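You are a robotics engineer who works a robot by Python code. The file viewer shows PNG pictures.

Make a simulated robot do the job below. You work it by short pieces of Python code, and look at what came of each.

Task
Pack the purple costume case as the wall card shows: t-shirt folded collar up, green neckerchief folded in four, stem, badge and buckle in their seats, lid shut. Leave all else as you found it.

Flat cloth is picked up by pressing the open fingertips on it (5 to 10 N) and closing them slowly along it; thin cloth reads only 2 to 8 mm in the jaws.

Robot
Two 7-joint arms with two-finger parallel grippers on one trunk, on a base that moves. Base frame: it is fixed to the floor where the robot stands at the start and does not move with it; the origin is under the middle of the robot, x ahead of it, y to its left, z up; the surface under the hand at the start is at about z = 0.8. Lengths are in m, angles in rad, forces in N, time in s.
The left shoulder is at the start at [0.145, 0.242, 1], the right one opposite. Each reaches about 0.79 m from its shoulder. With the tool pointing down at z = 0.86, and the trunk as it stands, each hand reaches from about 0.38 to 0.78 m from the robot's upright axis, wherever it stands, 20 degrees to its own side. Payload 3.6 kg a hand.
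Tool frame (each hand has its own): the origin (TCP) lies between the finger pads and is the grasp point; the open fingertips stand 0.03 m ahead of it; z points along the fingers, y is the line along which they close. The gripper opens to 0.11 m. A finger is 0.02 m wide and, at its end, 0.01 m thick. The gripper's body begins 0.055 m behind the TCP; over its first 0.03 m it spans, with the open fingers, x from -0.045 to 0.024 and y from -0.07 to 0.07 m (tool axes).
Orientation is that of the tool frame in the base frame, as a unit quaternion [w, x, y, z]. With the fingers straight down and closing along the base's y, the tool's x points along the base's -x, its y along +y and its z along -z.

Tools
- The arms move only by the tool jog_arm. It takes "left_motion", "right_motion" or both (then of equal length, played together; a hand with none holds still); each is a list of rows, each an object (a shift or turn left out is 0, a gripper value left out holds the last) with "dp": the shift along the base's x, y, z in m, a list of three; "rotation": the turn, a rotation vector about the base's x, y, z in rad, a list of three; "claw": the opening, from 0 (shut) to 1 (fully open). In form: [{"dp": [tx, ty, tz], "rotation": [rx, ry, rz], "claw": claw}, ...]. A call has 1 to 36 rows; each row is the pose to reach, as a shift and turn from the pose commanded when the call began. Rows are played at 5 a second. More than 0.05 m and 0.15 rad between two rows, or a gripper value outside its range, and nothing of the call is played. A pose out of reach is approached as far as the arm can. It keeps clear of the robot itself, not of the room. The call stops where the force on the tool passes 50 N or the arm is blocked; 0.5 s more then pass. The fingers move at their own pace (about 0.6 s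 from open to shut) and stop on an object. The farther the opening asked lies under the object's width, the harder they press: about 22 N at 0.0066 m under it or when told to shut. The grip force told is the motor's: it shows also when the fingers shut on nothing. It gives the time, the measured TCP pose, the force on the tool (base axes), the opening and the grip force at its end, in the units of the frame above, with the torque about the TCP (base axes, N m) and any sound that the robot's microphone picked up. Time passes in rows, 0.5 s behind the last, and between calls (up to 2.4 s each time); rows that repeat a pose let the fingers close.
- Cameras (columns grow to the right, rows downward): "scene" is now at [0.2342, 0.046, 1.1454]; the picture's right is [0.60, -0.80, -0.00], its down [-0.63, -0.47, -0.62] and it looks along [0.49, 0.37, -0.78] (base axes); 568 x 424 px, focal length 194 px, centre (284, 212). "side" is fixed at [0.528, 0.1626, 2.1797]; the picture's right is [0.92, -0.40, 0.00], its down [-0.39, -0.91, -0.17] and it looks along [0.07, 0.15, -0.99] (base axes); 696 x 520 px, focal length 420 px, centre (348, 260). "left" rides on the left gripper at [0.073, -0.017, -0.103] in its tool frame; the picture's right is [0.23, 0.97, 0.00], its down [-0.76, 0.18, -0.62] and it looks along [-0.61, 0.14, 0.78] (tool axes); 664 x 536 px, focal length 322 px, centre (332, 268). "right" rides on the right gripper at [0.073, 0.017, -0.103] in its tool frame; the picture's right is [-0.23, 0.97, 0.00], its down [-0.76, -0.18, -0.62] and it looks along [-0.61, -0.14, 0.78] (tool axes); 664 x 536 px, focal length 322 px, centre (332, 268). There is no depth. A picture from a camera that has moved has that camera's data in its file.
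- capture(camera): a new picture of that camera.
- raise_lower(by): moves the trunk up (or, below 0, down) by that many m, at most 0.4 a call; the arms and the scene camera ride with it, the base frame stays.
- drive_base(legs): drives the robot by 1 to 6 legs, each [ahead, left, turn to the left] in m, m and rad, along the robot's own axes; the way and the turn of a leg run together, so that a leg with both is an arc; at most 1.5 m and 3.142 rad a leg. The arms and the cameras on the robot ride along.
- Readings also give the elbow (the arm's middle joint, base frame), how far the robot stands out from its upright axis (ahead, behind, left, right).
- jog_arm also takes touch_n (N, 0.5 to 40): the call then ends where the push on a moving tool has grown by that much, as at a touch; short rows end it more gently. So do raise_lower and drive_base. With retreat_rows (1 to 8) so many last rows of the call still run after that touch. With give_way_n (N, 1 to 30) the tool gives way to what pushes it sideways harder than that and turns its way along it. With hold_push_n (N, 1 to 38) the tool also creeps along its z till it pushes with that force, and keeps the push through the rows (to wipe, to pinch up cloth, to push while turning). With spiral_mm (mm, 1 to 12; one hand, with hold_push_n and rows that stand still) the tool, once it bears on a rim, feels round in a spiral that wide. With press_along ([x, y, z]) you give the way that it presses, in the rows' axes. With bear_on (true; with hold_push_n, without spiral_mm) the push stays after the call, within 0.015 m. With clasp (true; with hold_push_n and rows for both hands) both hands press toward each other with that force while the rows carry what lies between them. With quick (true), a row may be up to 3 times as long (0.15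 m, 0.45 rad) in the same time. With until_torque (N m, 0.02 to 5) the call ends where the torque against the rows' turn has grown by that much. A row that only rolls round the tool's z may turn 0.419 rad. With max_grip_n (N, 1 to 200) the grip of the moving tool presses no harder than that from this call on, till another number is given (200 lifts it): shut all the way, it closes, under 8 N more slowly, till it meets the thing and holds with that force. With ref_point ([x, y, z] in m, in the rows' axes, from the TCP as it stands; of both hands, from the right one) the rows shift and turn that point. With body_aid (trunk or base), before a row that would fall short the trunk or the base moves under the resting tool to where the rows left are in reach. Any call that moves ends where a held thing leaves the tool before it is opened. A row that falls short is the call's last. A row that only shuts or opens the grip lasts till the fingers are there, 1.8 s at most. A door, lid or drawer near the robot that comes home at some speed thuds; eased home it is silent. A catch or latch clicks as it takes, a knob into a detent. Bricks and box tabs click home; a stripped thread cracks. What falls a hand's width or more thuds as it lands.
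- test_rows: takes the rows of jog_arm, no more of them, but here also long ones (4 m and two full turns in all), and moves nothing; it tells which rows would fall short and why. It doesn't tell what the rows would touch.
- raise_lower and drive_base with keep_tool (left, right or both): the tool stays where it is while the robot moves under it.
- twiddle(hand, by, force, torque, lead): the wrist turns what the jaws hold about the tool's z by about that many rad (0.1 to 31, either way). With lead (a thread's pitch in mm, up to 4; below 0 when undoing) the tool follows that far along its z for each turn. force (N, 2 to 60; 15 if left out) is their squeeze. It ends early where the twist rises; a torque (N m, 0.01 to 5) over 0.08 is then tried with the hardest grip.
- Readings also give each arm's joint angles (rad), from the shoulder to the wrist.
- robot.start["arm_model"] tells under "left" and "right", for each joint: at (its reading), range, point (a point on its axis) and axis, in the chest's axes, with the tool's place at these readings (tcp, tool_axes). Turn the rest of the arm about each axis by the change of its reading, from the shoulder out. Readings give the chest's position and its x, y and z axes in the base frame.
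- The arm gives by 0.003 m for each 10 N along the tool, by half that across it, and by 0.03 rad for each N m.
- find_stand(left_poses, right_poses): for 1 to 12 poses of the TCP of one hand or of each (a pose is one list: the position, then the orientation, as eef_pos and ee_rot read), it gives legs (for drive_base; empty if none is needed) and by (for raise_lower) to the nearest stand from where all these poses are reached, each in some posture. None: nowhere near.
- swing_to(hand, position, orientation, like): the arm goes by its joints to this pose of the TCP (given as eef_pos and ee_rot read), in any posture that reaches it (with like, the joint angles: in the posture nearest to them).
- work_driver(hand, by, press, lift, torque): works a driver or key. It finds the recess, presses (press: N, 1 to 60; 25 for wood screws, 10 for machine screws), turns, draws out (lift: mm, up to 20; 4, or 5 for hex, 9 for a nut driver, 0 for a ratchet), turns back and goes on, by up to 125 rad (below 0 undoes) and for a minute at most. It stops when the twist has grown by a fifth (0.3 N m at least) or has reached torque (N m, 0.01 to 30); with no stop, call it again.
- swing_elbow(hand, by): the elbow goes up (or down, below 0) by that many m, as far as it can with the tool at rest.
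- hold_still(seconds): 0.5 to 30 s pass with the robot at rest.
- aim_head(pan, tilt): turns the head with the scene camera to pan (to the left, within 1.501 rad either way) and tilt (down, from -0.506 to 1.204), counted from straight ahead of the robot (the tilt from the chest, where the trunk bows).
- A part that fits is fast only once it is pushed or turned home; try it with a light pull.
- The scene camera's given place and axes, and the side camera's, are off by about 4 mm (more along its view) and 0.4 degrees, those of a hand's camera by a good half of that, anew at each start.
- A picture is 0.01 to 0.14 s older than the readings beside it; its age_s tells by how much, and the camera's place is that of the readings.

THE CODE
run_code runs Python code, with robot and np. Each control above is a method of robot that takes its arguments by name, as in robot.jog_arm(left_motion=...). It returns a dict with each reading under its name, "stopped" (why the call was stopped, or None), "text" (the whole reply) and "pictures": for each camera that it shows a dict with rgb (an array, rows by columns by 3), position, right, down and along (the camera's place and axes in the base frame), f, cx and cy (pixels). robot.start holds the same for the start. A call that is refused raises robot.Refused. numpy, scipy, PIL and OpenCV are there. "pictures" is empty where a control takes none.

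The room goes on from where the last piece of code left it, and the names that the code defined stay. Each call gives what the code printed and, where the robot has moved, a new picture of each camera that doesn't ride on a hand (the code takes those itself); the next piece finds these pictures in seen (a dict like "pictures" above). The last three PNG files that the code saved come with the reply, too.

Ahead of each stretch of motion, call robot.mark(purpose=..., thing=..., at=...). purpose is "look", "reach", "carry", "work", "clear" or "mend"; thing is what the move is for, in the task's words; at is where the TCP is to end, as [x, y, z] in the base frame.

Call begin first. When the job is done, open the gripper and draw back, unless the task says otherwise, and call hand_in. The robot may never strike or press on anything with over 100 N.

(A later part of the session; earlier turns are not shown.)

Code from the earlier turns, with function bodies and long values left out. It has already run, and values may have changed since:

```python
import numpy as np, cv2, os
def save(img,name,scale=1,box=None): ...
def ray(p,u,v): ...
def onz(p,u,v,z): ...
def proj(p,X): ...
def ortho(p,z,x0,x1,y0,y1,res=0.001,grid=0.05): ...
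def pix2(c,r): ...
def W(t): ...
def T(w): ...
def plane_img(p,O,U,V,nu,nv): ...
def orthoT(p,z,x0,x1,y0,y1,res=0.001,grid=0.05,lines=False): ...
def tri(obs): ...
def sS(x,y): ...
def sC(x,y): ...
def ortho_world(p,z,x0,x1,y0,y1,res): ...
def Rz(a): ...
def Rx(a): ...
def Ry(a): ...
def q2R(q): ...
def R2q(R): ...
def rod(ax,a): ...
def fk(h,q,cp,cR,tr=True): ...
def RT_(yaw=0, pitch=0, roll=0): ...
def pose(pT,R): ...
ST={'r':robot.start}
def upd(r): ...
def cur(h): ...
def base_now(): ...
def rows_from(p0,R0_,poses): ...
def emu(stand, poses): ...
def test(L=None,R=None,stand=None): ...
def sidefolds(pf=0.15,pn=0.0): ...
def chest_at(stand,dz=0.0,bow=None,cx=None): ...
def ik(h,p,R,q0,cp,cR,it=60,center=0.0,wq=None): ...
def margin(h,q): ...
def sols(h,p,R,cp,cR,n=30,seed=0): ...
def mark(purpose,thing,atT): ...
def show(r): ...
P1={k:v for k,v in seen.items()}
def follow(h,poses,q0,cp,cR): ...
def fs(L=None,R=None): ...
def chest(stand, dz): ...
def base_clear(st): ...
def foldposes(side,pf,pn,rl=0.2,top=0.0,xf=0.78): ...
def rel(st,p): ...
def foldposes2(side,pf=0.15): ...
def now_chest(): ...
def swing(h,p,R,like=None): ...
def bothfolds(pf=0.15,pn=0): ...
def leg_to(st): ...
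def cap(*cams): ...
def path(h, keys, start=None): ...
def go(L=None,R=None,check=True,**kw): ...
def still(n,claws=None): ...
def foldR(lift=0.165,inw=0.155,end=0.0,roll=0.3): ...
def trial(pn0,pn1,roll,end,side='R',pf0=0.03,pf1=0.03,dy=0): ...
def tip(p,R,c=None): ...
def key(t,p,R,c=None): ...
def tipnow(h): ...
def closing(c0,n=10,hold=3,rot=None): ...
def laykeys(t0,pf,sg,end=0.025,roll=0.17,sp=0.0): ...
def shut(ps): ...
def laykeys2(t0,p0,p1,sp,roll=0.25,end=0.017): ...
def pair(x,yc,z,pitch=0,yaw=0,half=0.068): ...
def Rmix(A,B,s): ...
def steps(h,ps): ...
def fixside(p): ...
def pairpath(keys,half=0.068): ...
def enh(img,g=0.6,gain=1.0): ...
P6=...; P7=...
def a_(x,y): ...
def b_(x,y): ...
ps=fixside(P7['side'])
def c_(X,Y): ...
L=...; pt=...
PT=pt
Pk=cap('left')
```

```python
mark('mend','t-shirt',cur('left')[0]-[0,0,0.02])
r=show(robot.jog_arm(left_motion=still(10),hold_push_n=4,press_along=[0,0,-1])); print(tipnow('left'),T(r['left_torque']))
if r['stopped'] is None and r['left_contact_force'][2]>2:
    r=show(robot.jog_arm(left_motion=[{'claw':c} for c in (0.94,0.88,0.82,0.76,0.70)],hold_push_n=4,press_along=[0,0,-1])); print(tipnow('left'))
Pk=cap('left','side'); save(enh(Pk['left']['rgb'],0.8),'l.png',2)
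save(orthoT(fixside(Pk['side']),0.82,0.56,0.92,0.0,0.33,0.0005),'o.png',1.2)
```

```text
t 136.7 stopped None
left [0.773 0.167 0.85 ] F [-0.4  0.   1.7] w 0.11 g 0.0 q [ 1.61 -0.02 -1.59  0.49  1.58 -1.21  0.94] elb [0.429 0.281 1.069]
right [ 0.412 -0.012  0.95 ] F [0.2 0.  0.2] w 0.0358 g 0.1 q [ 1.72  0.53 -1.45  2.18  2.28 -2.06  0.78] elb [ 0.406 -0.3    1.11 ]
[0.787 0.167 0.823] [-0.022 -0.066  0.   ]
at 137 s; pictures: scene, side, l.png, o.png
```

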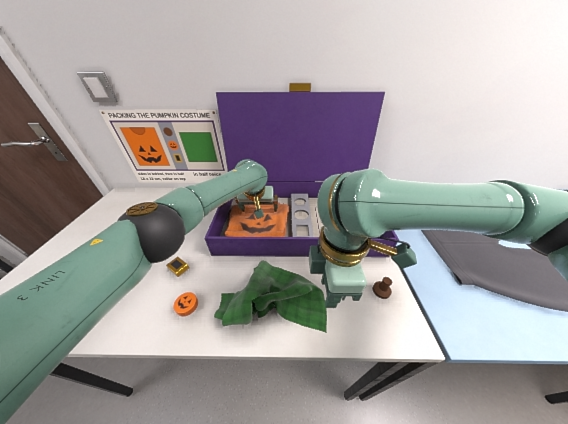

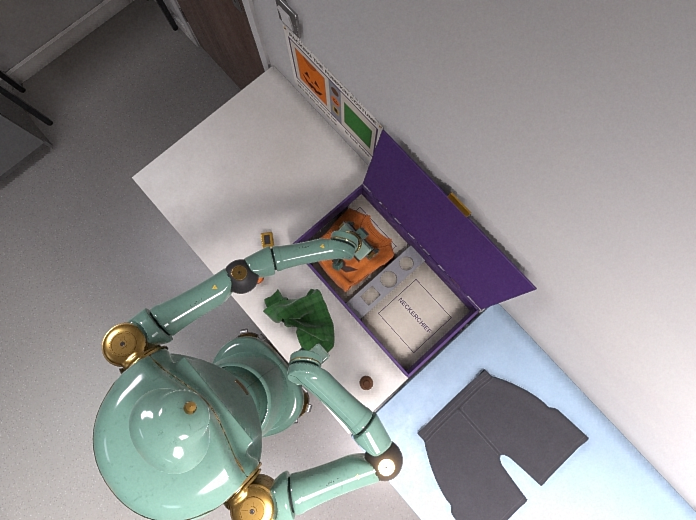

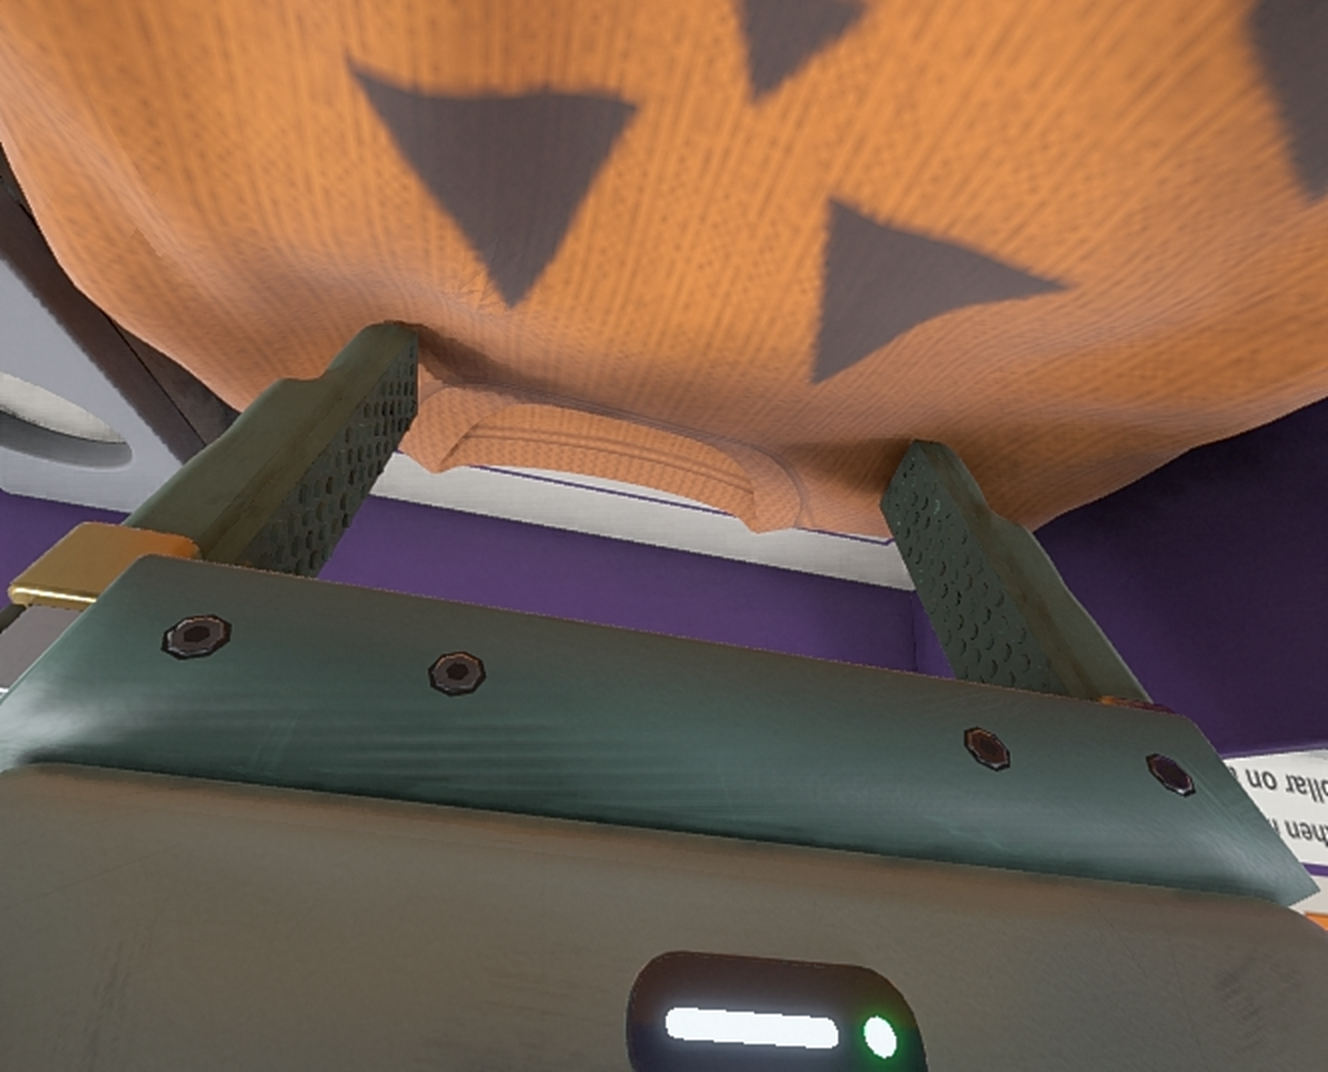

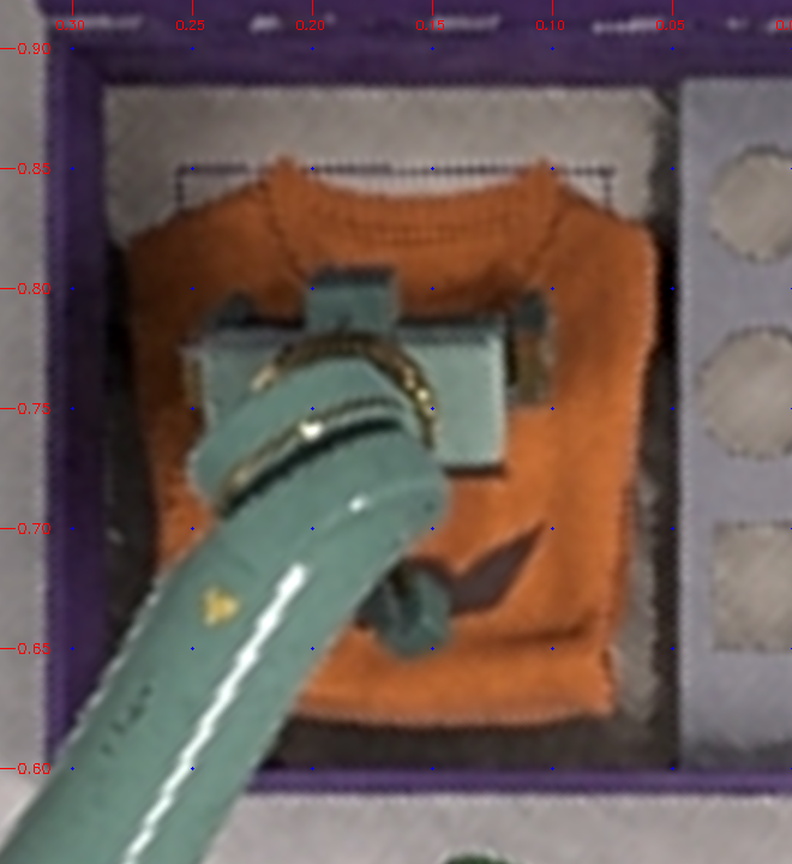

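```python
r=show(robot.jog_arm(left_motion=still(5)+[{'claw':c} for c in (0.94,0.88,0.82,0.76,0.70)],hold_push_n=4,press_along=[0,0,-1])); print(tipnow('left'))
Pk=cap('left','side'); save(enh(Pk['left']['rgb'],0.8),'l.png',2)
save(orthoT(fixside(Pk['side']),0.82,0.56,0.92,0.0,0.33,0.0005),'o.png',1.2)
```

```text
t 140.0 stopped None
left [0.774 0.167 0.848] F [-0.7 -0.5  4.2] w 0.077 g 0.1 q [ 1.6  -0.03 -1.58  0.47  1.57 -1.2   0.92] elb [0.428 0.278 1.068]
right [ 0.411 -0.012  0.95 ] F [ 0.2 -0.3  0.3] w 0.0358 g 0.1 q [ 1.72  0.53 -1.45  2.18  2.28 -2.06  0.78] elb [ 0.406 -0.3    1.11 ]
[0.787 0.167 0.821]
at 140 s; pictures: scene, side, l.png, o.png
```

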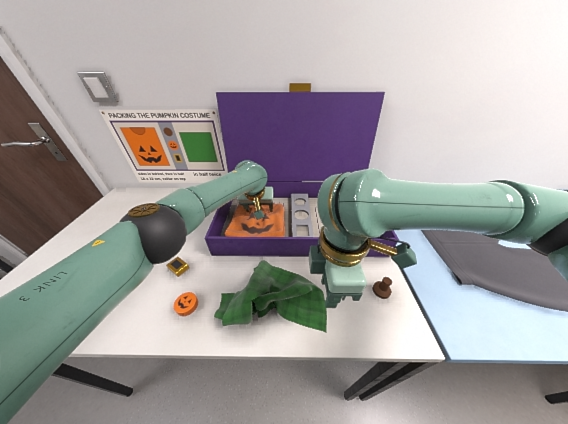

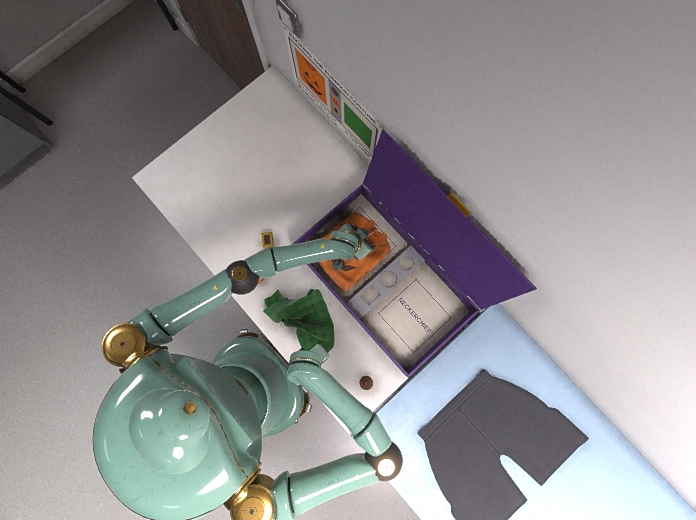

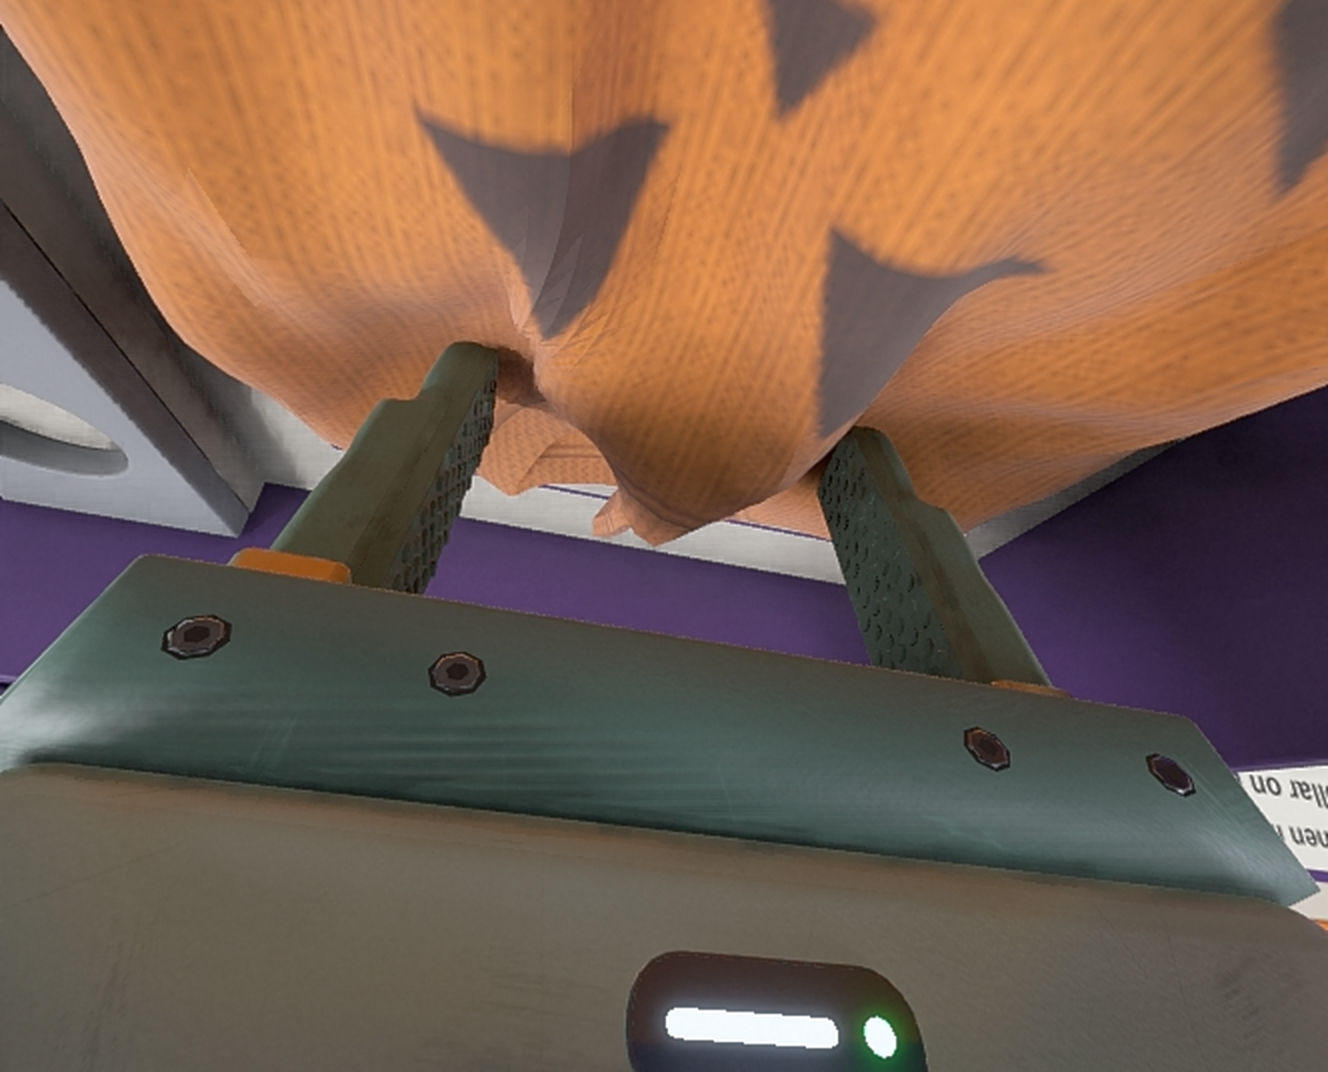

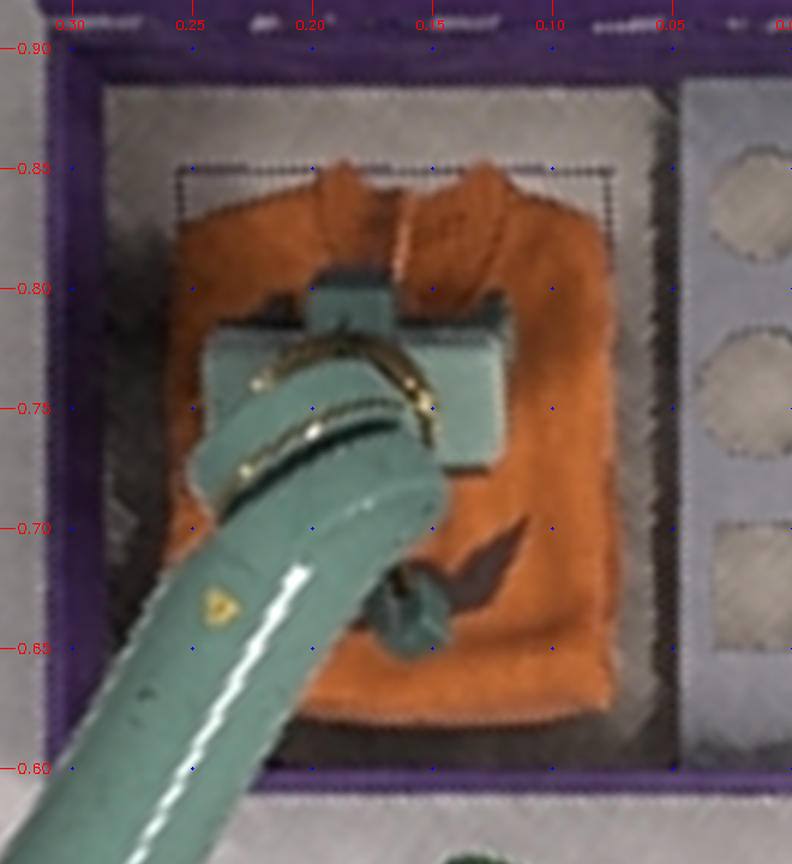

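```python
r=show(robot.jog_arm(left_motion=[{'claw':c} for c in (0.75,0.80)],hold_push_n=4,press_along=[0,0,-1]))
a=tipnow('left')
L=path('left',[key(4,a+[-0.003,0,0.035],RT_(0,PT),0.8),key(8,[0.74,0.165,0.905],RT_(-0.02,PT*0.9),0.8),key(17,[0.56,0.15,0.915],RT_(-0.15,0.2),0.52),key(22,[0.525,0.146,0.865],RT_(-0.2,0.15))])
mark('reach','neckerchief',L[-1][0]); r=go(L)
P8=cap('left','side','right','scene'); save(enh(P8['left']['rgb'],0.7),'l.png',2)
save(orthoT(fixside(P8['side']),0.82,0.56,0.92,0.0,0.33,0.0005),'o.png',1.2)
save(P8['scene']['rgb'],'z.png',7,(190,170,340,270))
```

```text
t 140.6 stopped None
left [0.774 0.167 0.848] F [-0.8  0.4  3.9] w 0.0876 g 0.0 q [ 1.6  -0.03 -1.58  0.47  1.57 -1.2   0.92] elb [0.428 0.278 1.068]
right [ 0.411 -0.012  0.95 ] F [ 0.2 -0.4  0.2] w 0.0358 g 0.1 q [ 1.72  0.53 -1.45  2.18  2.28 -2.06  0.78] elb [ 0.406 -0.3    1.11 ]
t 145.4 stopped None
left [0.52  0.146 0.893] F [-0.3 -0.   0.4] w 0.0571 g 0.0 q [ 1.79  0.44 -1.72  1.85  1.91 -1.7   1.74] elb [0.416 0.422 1.122]
right [ 0.412 -0.012  0.95 ] F [ 0.2 -0.1  0.2] w 0.0358 g 0.0 q [ 1.72  0.53 -1.45  2.18  2.28 -2.06  0.78] elb [ 0.406 -0.3    1.11 ]
["left joints allow a turn about the tool's z of: [5.061, -1.396]"]
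at 145 s; pictures: scene, side, l.png, o.png, z.png
```

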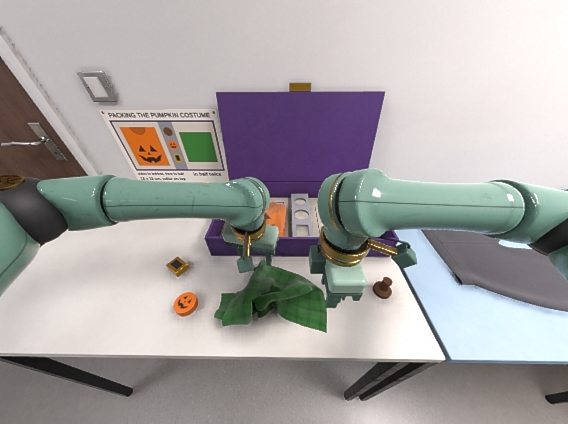

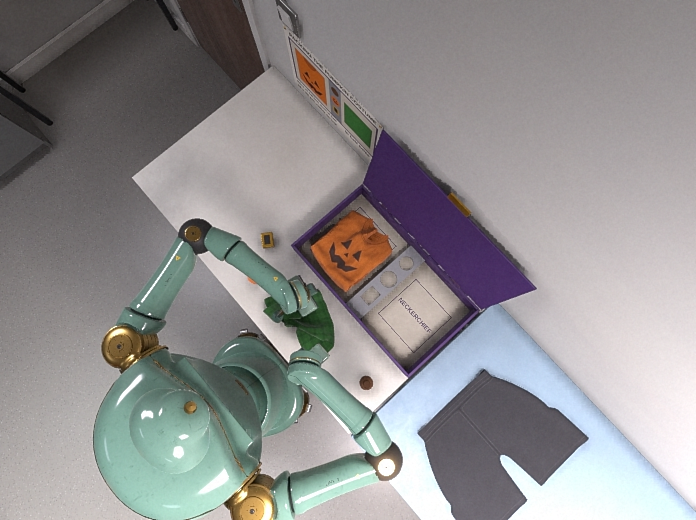

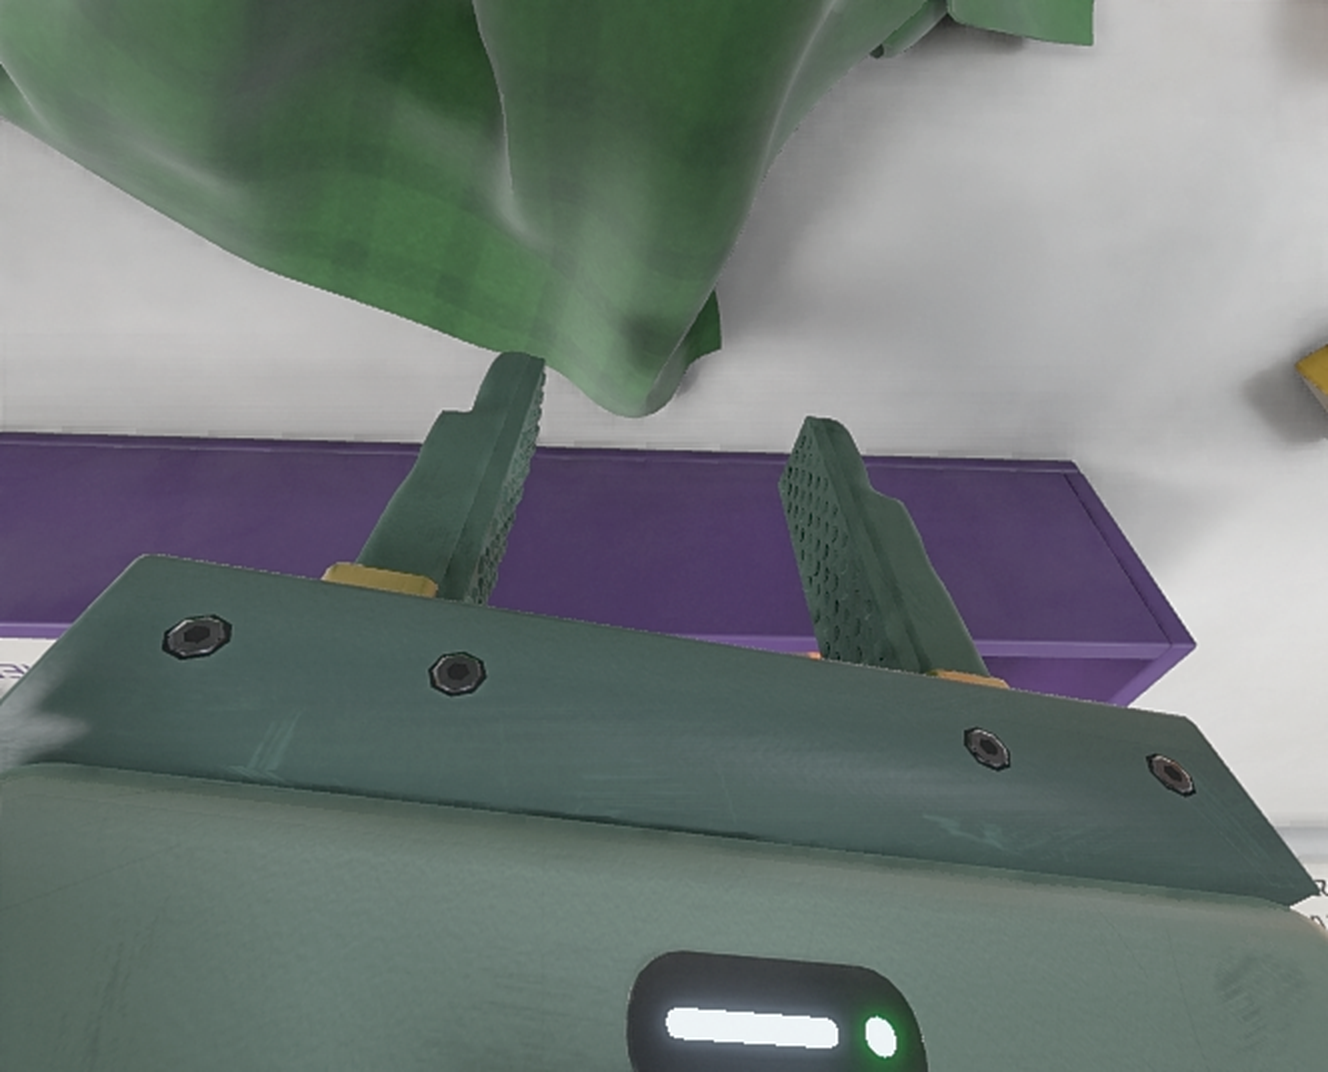

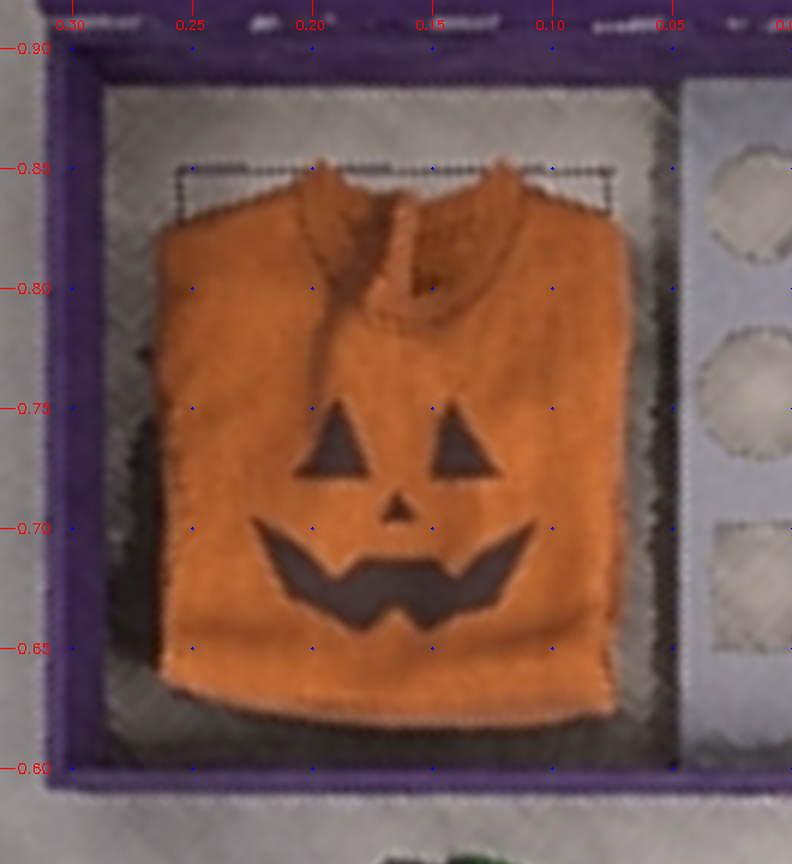

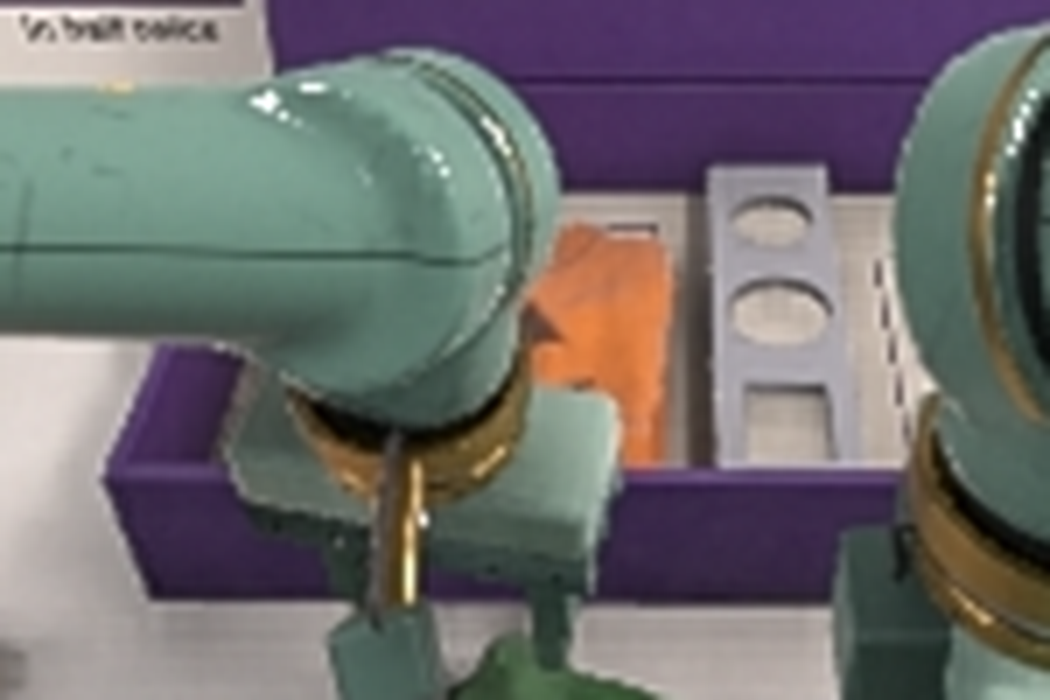

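```python
print('C',[T(x) if i==0 else x for i,x in enumerate(tri([(P7['left'],353.2,144.8),(P8['left'],360.2,173.8),(P1['left'],238,161)]))])
print('apex',[T(x) if i==0 else x for i,x in enumerate(tri([(P7['left'],319,170),(P8['left'],319,208),(P1['left'],215,181),(P8['scene'],264,260.3)]))])
ims=[enh(orthoT(P8['left'],0.803,0.48,0.60,0.07,0.21,0.0002,0.01),0.7),enh(orthoT(P8['right'],0.802,0.35,0.47,-0.06,0.08,0.0002,0.01),0.7)]
save(np.hstack(ims),'o.png',1.25)
save(enh(P8['right']['rgb'],0.7),'r.png',2)
```

```text
C [array([0.539, 0.164, 0.802]), [array([-0.6, -0.8]), array([0.3, 1.3]), array([ 0.3, -0.3])]]
apex [array([0.556, 0.137, 0.817]), [array([-3.7,  0.6]), array([-2. ,  1.5]), array([0.1, 1.9]), array([-1.5,  1.3])]]
at 145 s; pictures: o.png, r.png
```

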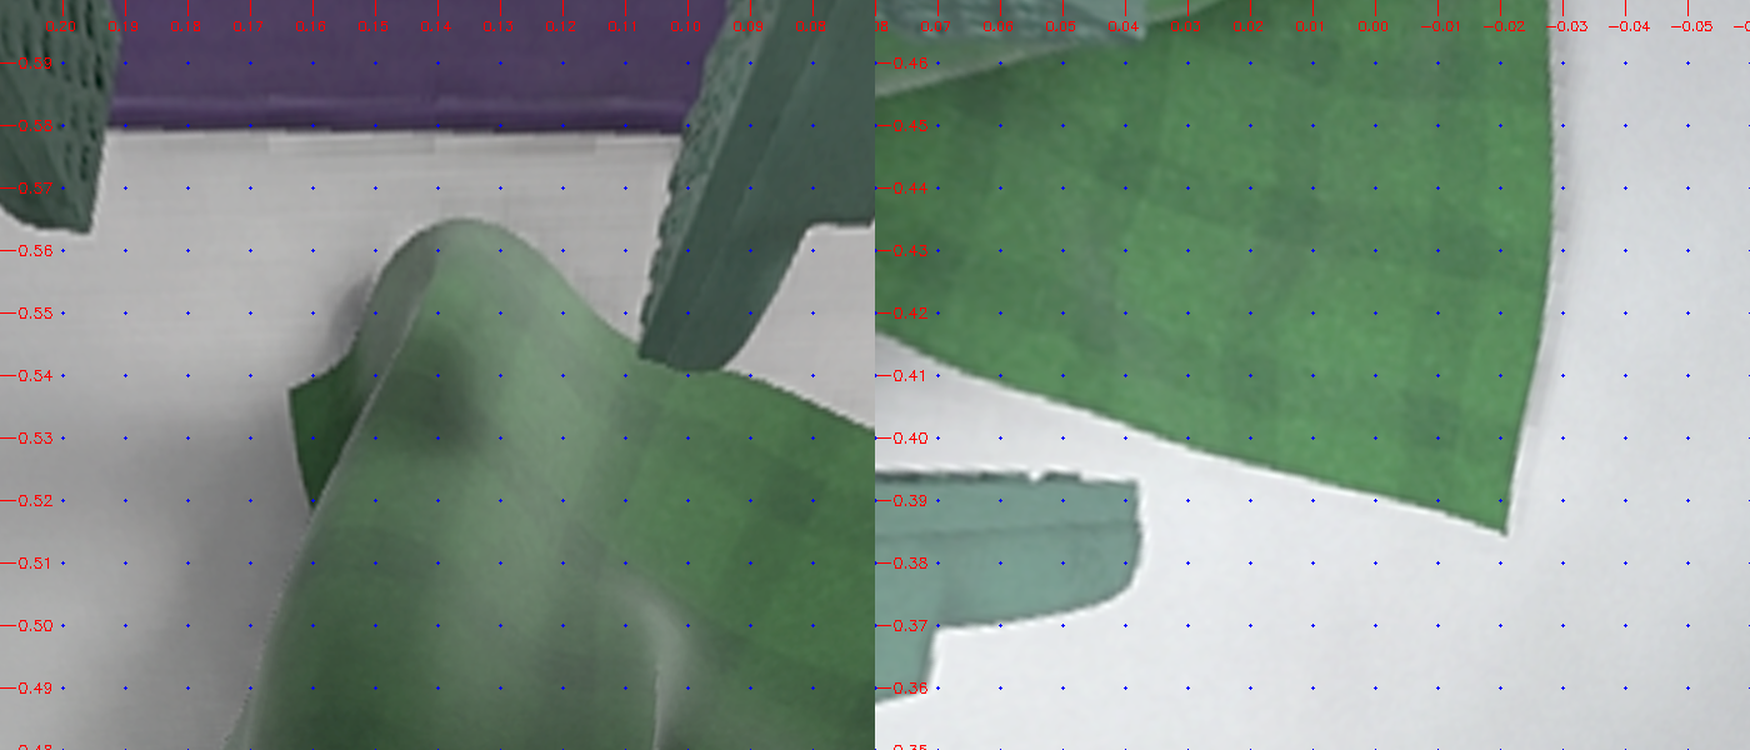

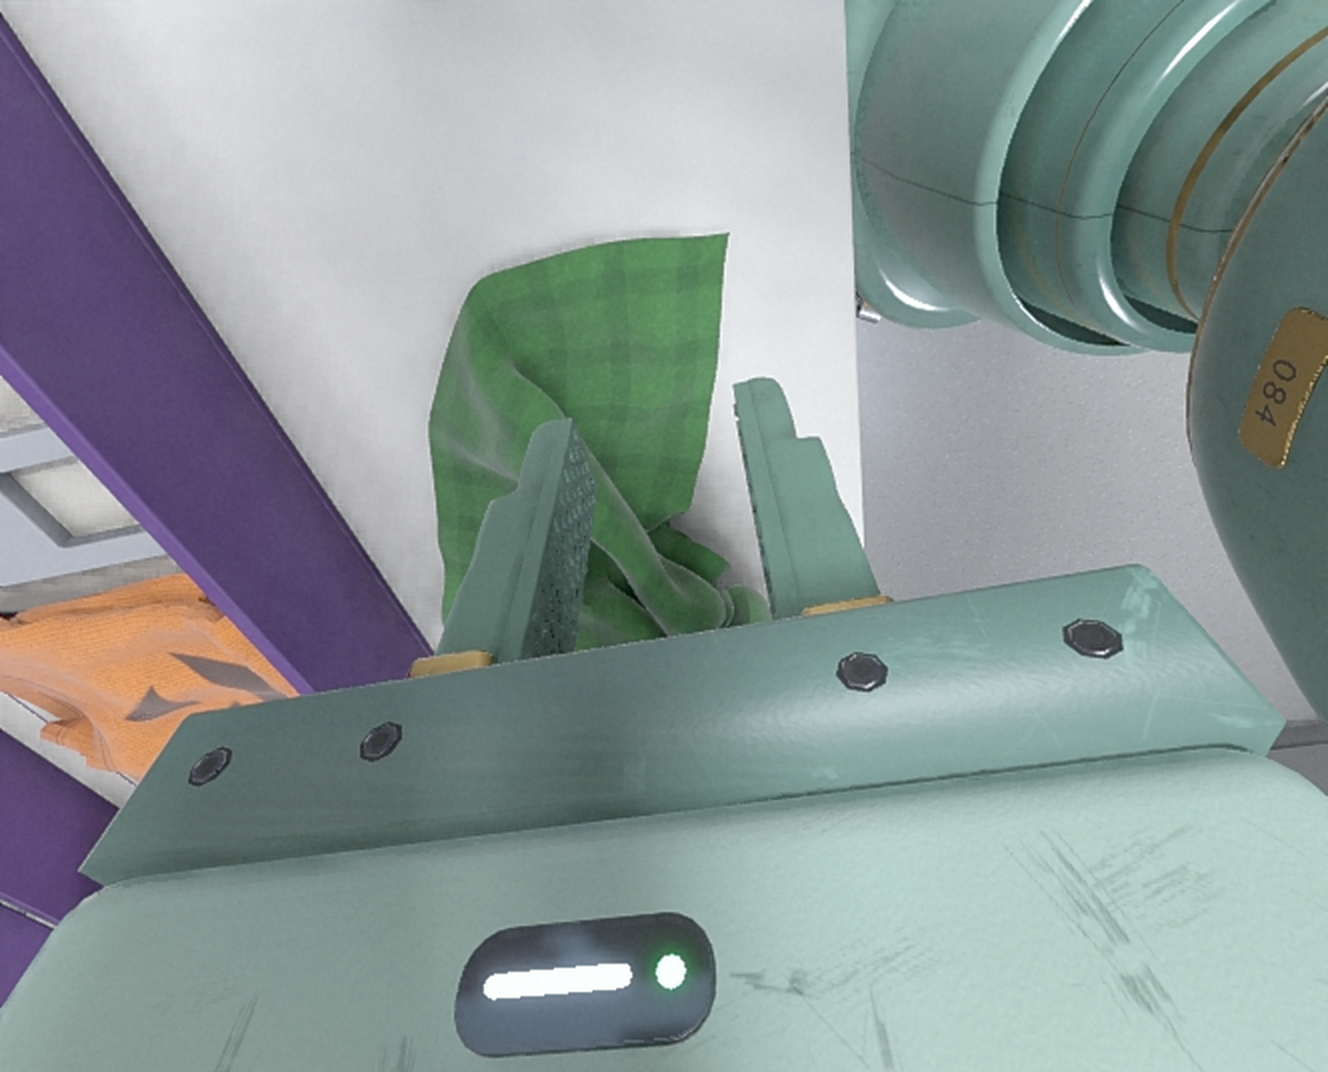

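```python
RLc=RT_(-0.2,0.1);RRa=RT_(np.pi/2-0.22,0)
# lean about the closing axis, so that both fingertips stay level
RLc=Rz(-0.2)@RT_(0,0.1)
L=path('left',[key(5,[0.531,0.141,0.85],RLc,0.47),key(11,[0.534,0.140,0.811],RLc)])
R=path('right',[key(6,[0.414,-0.0095,0.85],RRa,0.33),key(11,[0.415,-0.0093,0.808],RRa)])
mark('reach','neckerchief',L[-1][0]); r=go(L,R)
if r:
    mark('work','neckerchief',L[-1][0]-[0,0,0.009])
    r=show(robot.jog_arm(left_motion=still(7),right_motion=still(7),hold_push_n=7))
    for h in ('left','right'): print(h,tipnow(h),T(ST['r'][h+'_torque']))
Pk=cap('left','right'); save(enh(np.hstack([Pk['left']['rgb'][20:380,140:560],Pk['right']['rgb'][20:380,110:530]]),0.7),'lr.png',2.2)
```

```text
t 148.1 stopped None
left [0.532 0.141 0.841] F [-0.4 -0.1  0.3] w 0.051 g 0.2 q [ 1.66  0.41 -1.72  1.72  1.82 -1.61  1.63] elb [0.417 0.412 1.085]
right [ 0.415 -0.009  0.838] F [ 0.1 -0.3  0.4] w 0.0358 g 0.1 q [ 1.45  0.52 -1.56  2.12  1.88 -1.94  0.87] elb [ 0.393 -0.297  1.032]
["left joints allow a turn about the tool's z of: [4.712, -1.396]", "right joints allow a turn about the tool's z of: [2.269, -4.189]"]
t 149.8 stopped None
left [0.533 0.14  0.832] F [-0.9  1.7  8.2] w 0.0507 g 0.1 q [ 1.64  0.4  -1.72  1.7   1.8  -1.6   1.61] elb [0.416 0.412 1.078]
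right [ 0.415 -0.009  0.829] F [-0.1 -0.8  7.3] w 0.0358 g 0.7 q [ 1.43  0.52 -1.56  2.1   1.85 -1.93  0.85] elb [ 0.391 -0.296  1.025]
left [0.536 0.14  0.802] [-0.13   0.085 -0.03 ]
right [ 0.415 -0.009  0.799] [-0.038  0.044 -0.01 ]
at 150 s; pictures: scene, side, lr.png
```

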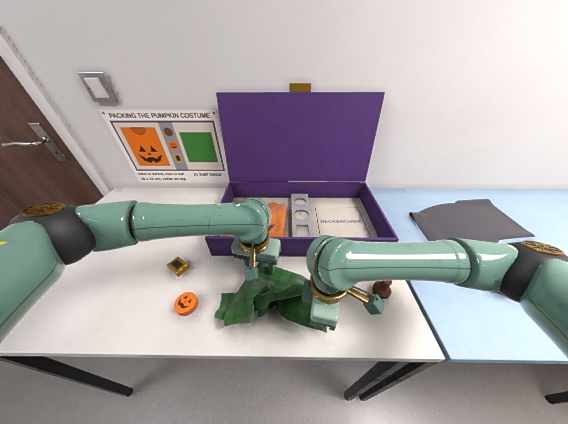

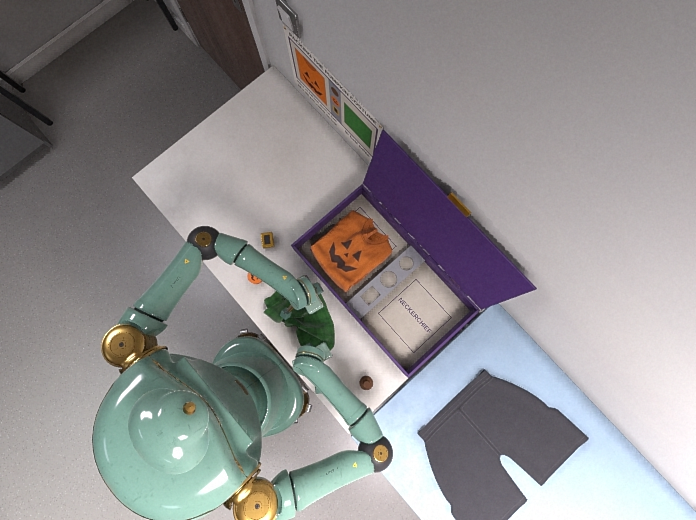

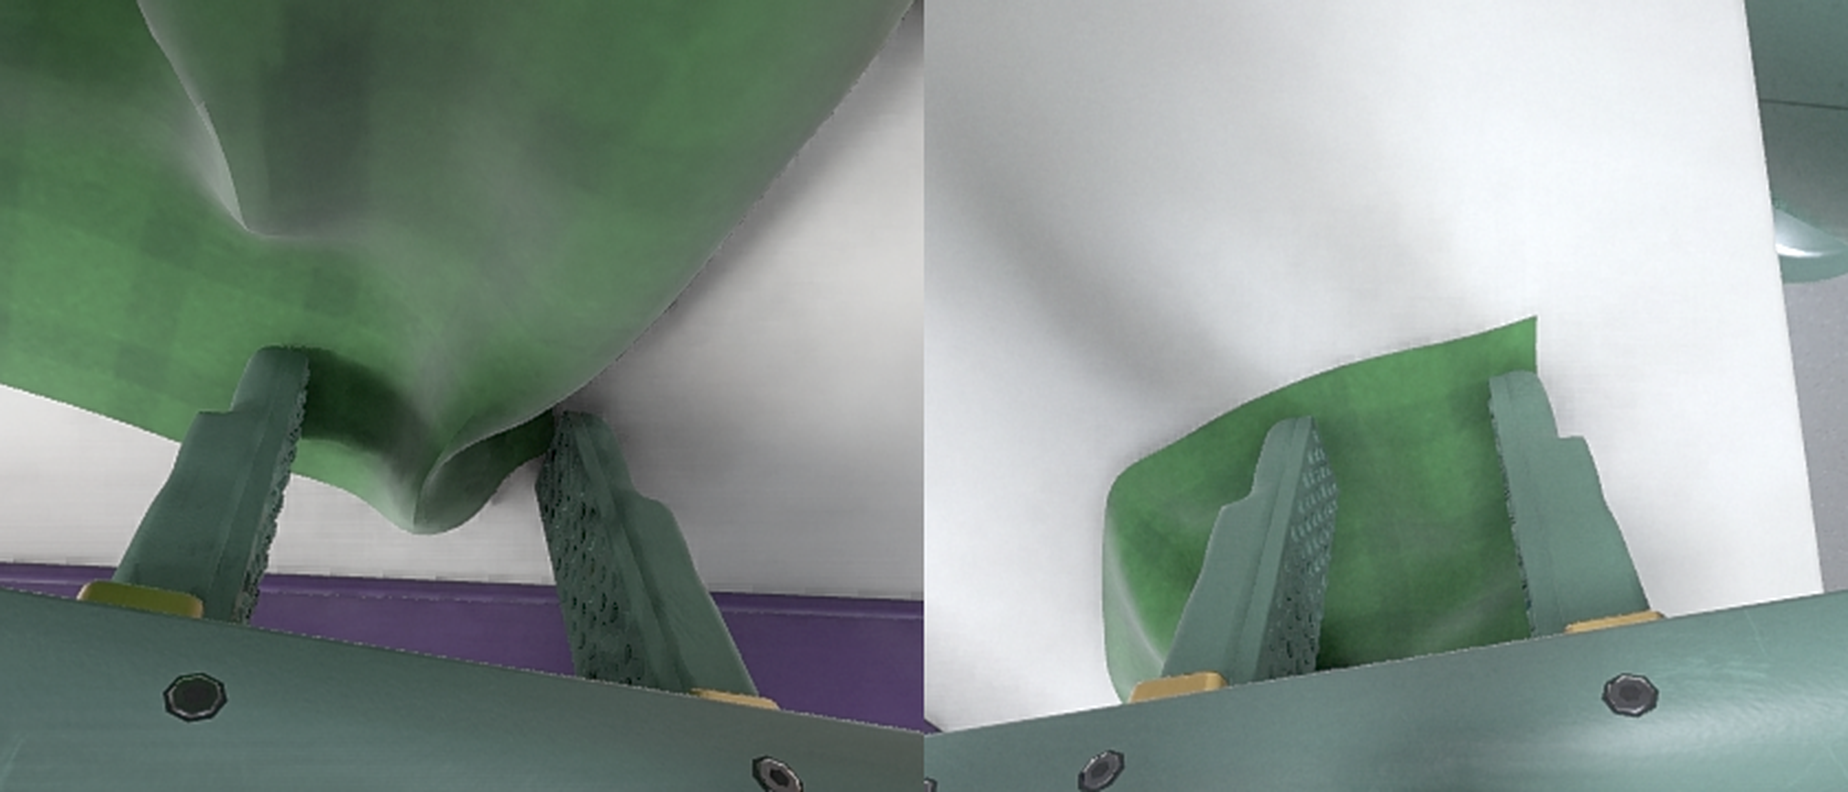

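```python
r=show(robot.jog_arm(left_motion=closing(0.46,7,1)[1:],right_motion=closing(0.325,7,1)[1:],hold_push_n=7))
print(tipnow('left'),tipnow('right'))
Pk=cap('left','right'); save(enh(np.hstack([Pk['left']['rgb'][20:380,140:560],Pk['right']['rgb'][20:380,110:530]]),0.7),'lr.png',2.2)
```

```text
t 157.6 stopped None
left [0.533 0.14  0.832] F [-0.9  1.3  7.5] w 0.0064 g 4.2 q [ 1.64  0.4  -1.72  1.7   1.8  -1.6   1.62] elb [0.417 0.41  1.078]
right [ 0.415 -0.009  0.829] F [-0.3 -0.9  6.6] w 0.0022 g 22.0 q [ 1.43  0.52 -1.56  2.1   1.85 -1.93  0.86] elb [ 0.391 -0.297  1.026]
[0.536 0.139 0.802] [ 0.415 -0.009  0.799]
at 158 s; pictures: scene, side, lr.png
```

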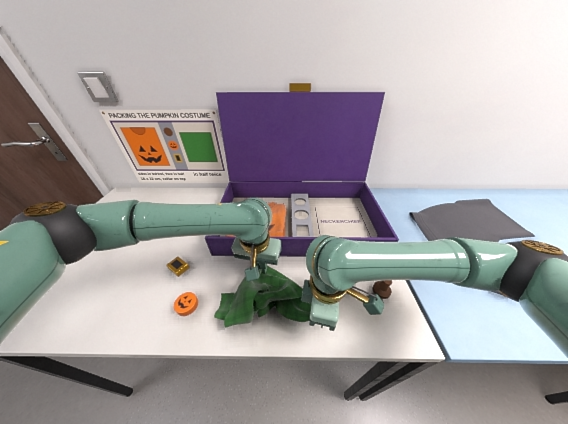

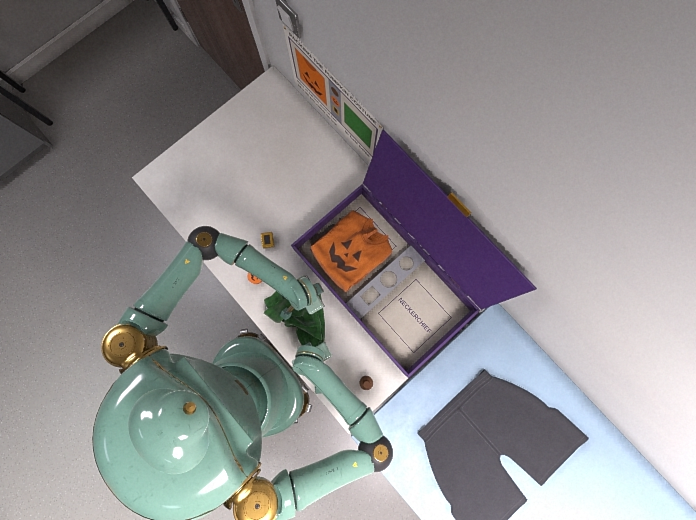

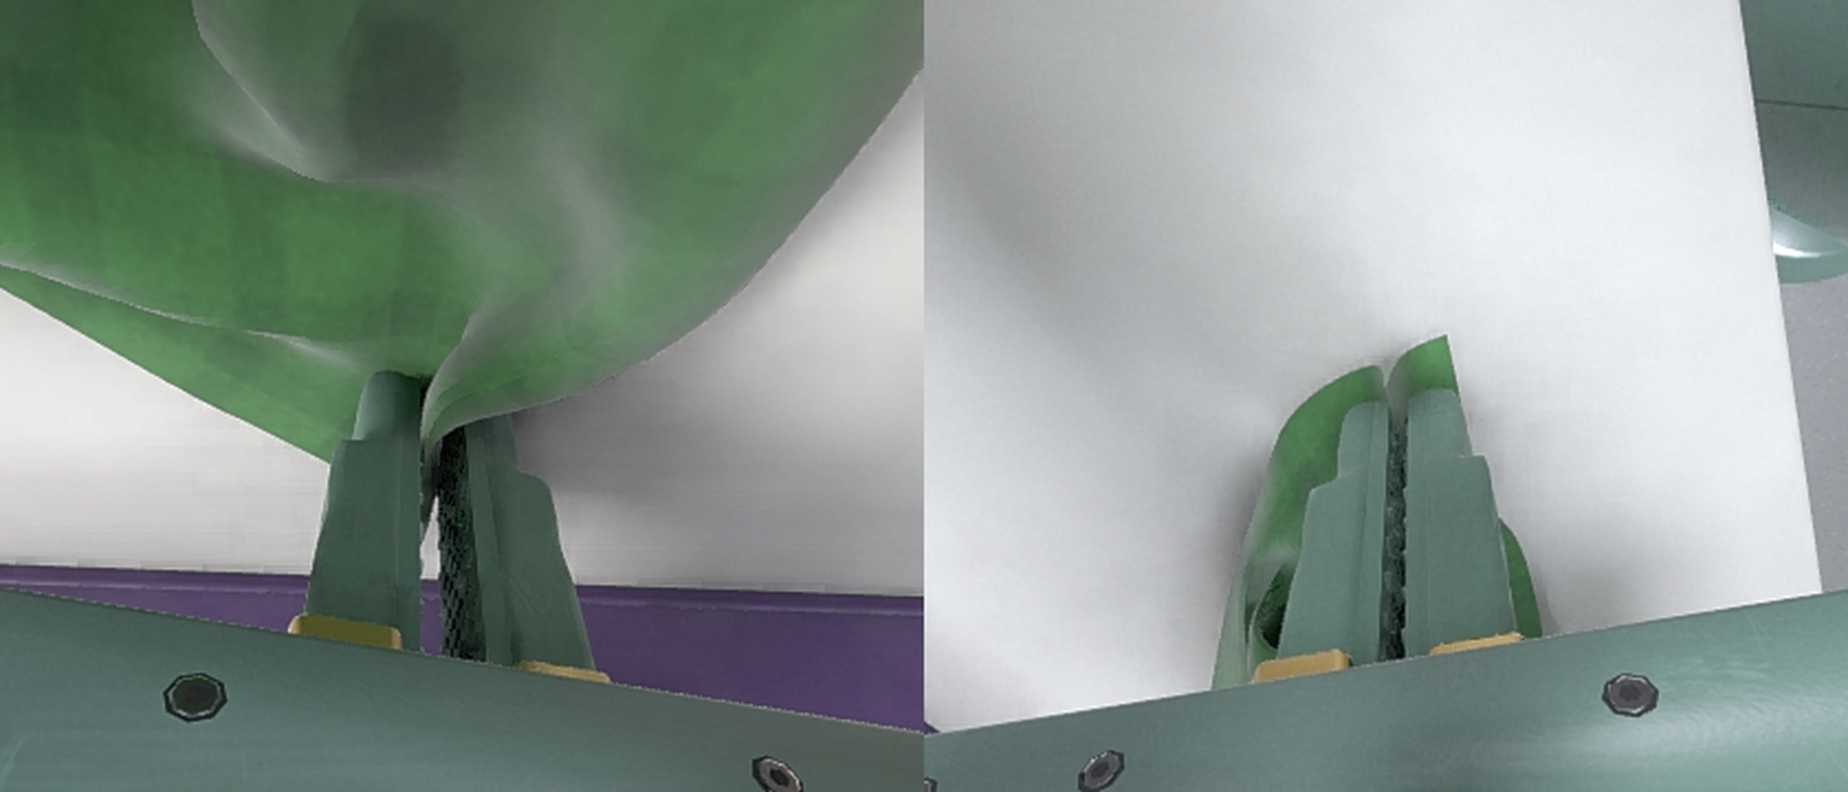

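```python
a=tipnow('left');b=tipnow('right')
for pt in (0.45,0.6,0.75):
    L=shut(path('left',[key(3,a+[0,0,0.005],RLc),key(8,[0.53,0.145,0.86],RLc),key(18,[0.505,0.168,1.02],RT_(-0.1,pt*0.55)),key(30,[0.48,0.185,1.168],RT_(0,pt))]))
    R=shut(path('right',[key(3,b+[0,0,0.005],RRa),key(8,[0.42,-0.012,0.857],RT_(np.pi/2-0.05)),key(18,[0.45,-0.03,1.018],RT_(2.35,pt*0.45)),key(30,[0.48,-0.035,1.166],RT_(np.pi,pt))]))
    ext=[(0.42,1.13,pt),(0.55,0.98,pt*0.8),(0.73,0.815,0.3)]
    t=test(L+[tip([x,0.19,z],RT_(0,p)) for x,z,p in ext],R+[tip([x,-0.045,z],RT_(np.pi,p)) for x,z,p in ext])['text'];print(pt,t,steps('right',R))
```

```text
0.45 every row is in reach (np.float64(0.017823422516775503), np.float64(0.09905691796746932))
0.6 every row is in reach (np.float64(0.017742968499417935), np.float64(0.10185768217382066))
0.75 every row is in reach (np.float64(0.017653291029116707), np.float64(0.10535977417317094))
at 158 s; pictures: scene, side
```

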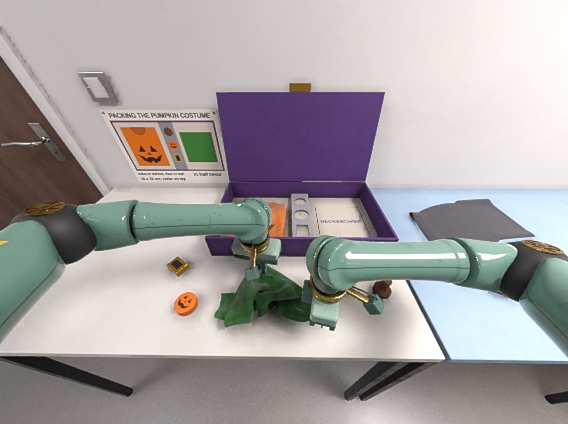

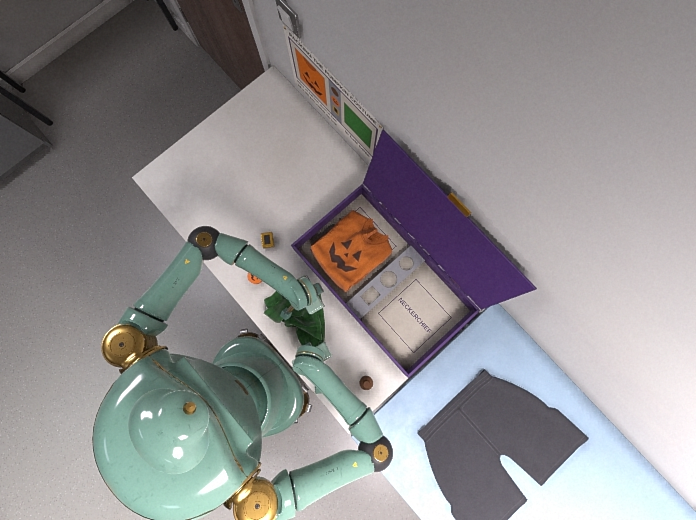

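```python
pt=0.5
L=shut(path('left',[key(3,a+[0,0,0.005],RLc),key(8,[0.53,0.145,0.86],RLc),key(18,[0.505,0.168,1.02],RT_(-0.1,pt*0.55)),key(30,[0.48,0.185,1.168],RT_(0,pt))]))
R=shut(path('right',[key(3,b+[0,0,0.005],RRa),key(8,[0.42,-0.012,0.857],RT_(np.pi/2-0.05)),key(18,[0.45,-0.03,1.018],RT_(2.35,pt*0.45)),key(30,[0.48,-0.035,1.166],RT_(np.pi,pt))]))
mark('carry','neckerchief',L[-1][0]); r=go(L,R)
Pk=cap('left','right','scene'); save(enh(np.hstack([Pk['left']['rgb'],Pk['right']['rgb']]),0.7),'lr.png',1.4); save(enh(Pk['scene']['rgb'],0.7),'z3.png',4,(140,60,430,380))
```

```text
t 164.1 stopped None
left [0.466 0.186 1.191] F [-0.3  0.2  0.3] w 0.0022 g 21.8 q [ 2.54  0.6  -1.58  2.03  2.45 -1.95  2.07] elb [0.321 0.467 1.311]
right [ 0.466 -0.035  1.189] F [ 0.4 -0.4  0.3] w 0.0022 g 22.0 q [ 2.26  0.56 -1.27  2.02  2.55 -2.33 -0.8 ] elb [ 0.366 -0.309  1.261]
["left joints allow a turn about the tool's z of: [5.76, -1.222]", "right joints allow a turn about the tool's z of: [4.363, -2.618]"]
at 164 s; pictures: scene, side, lr.png, z3.png
```

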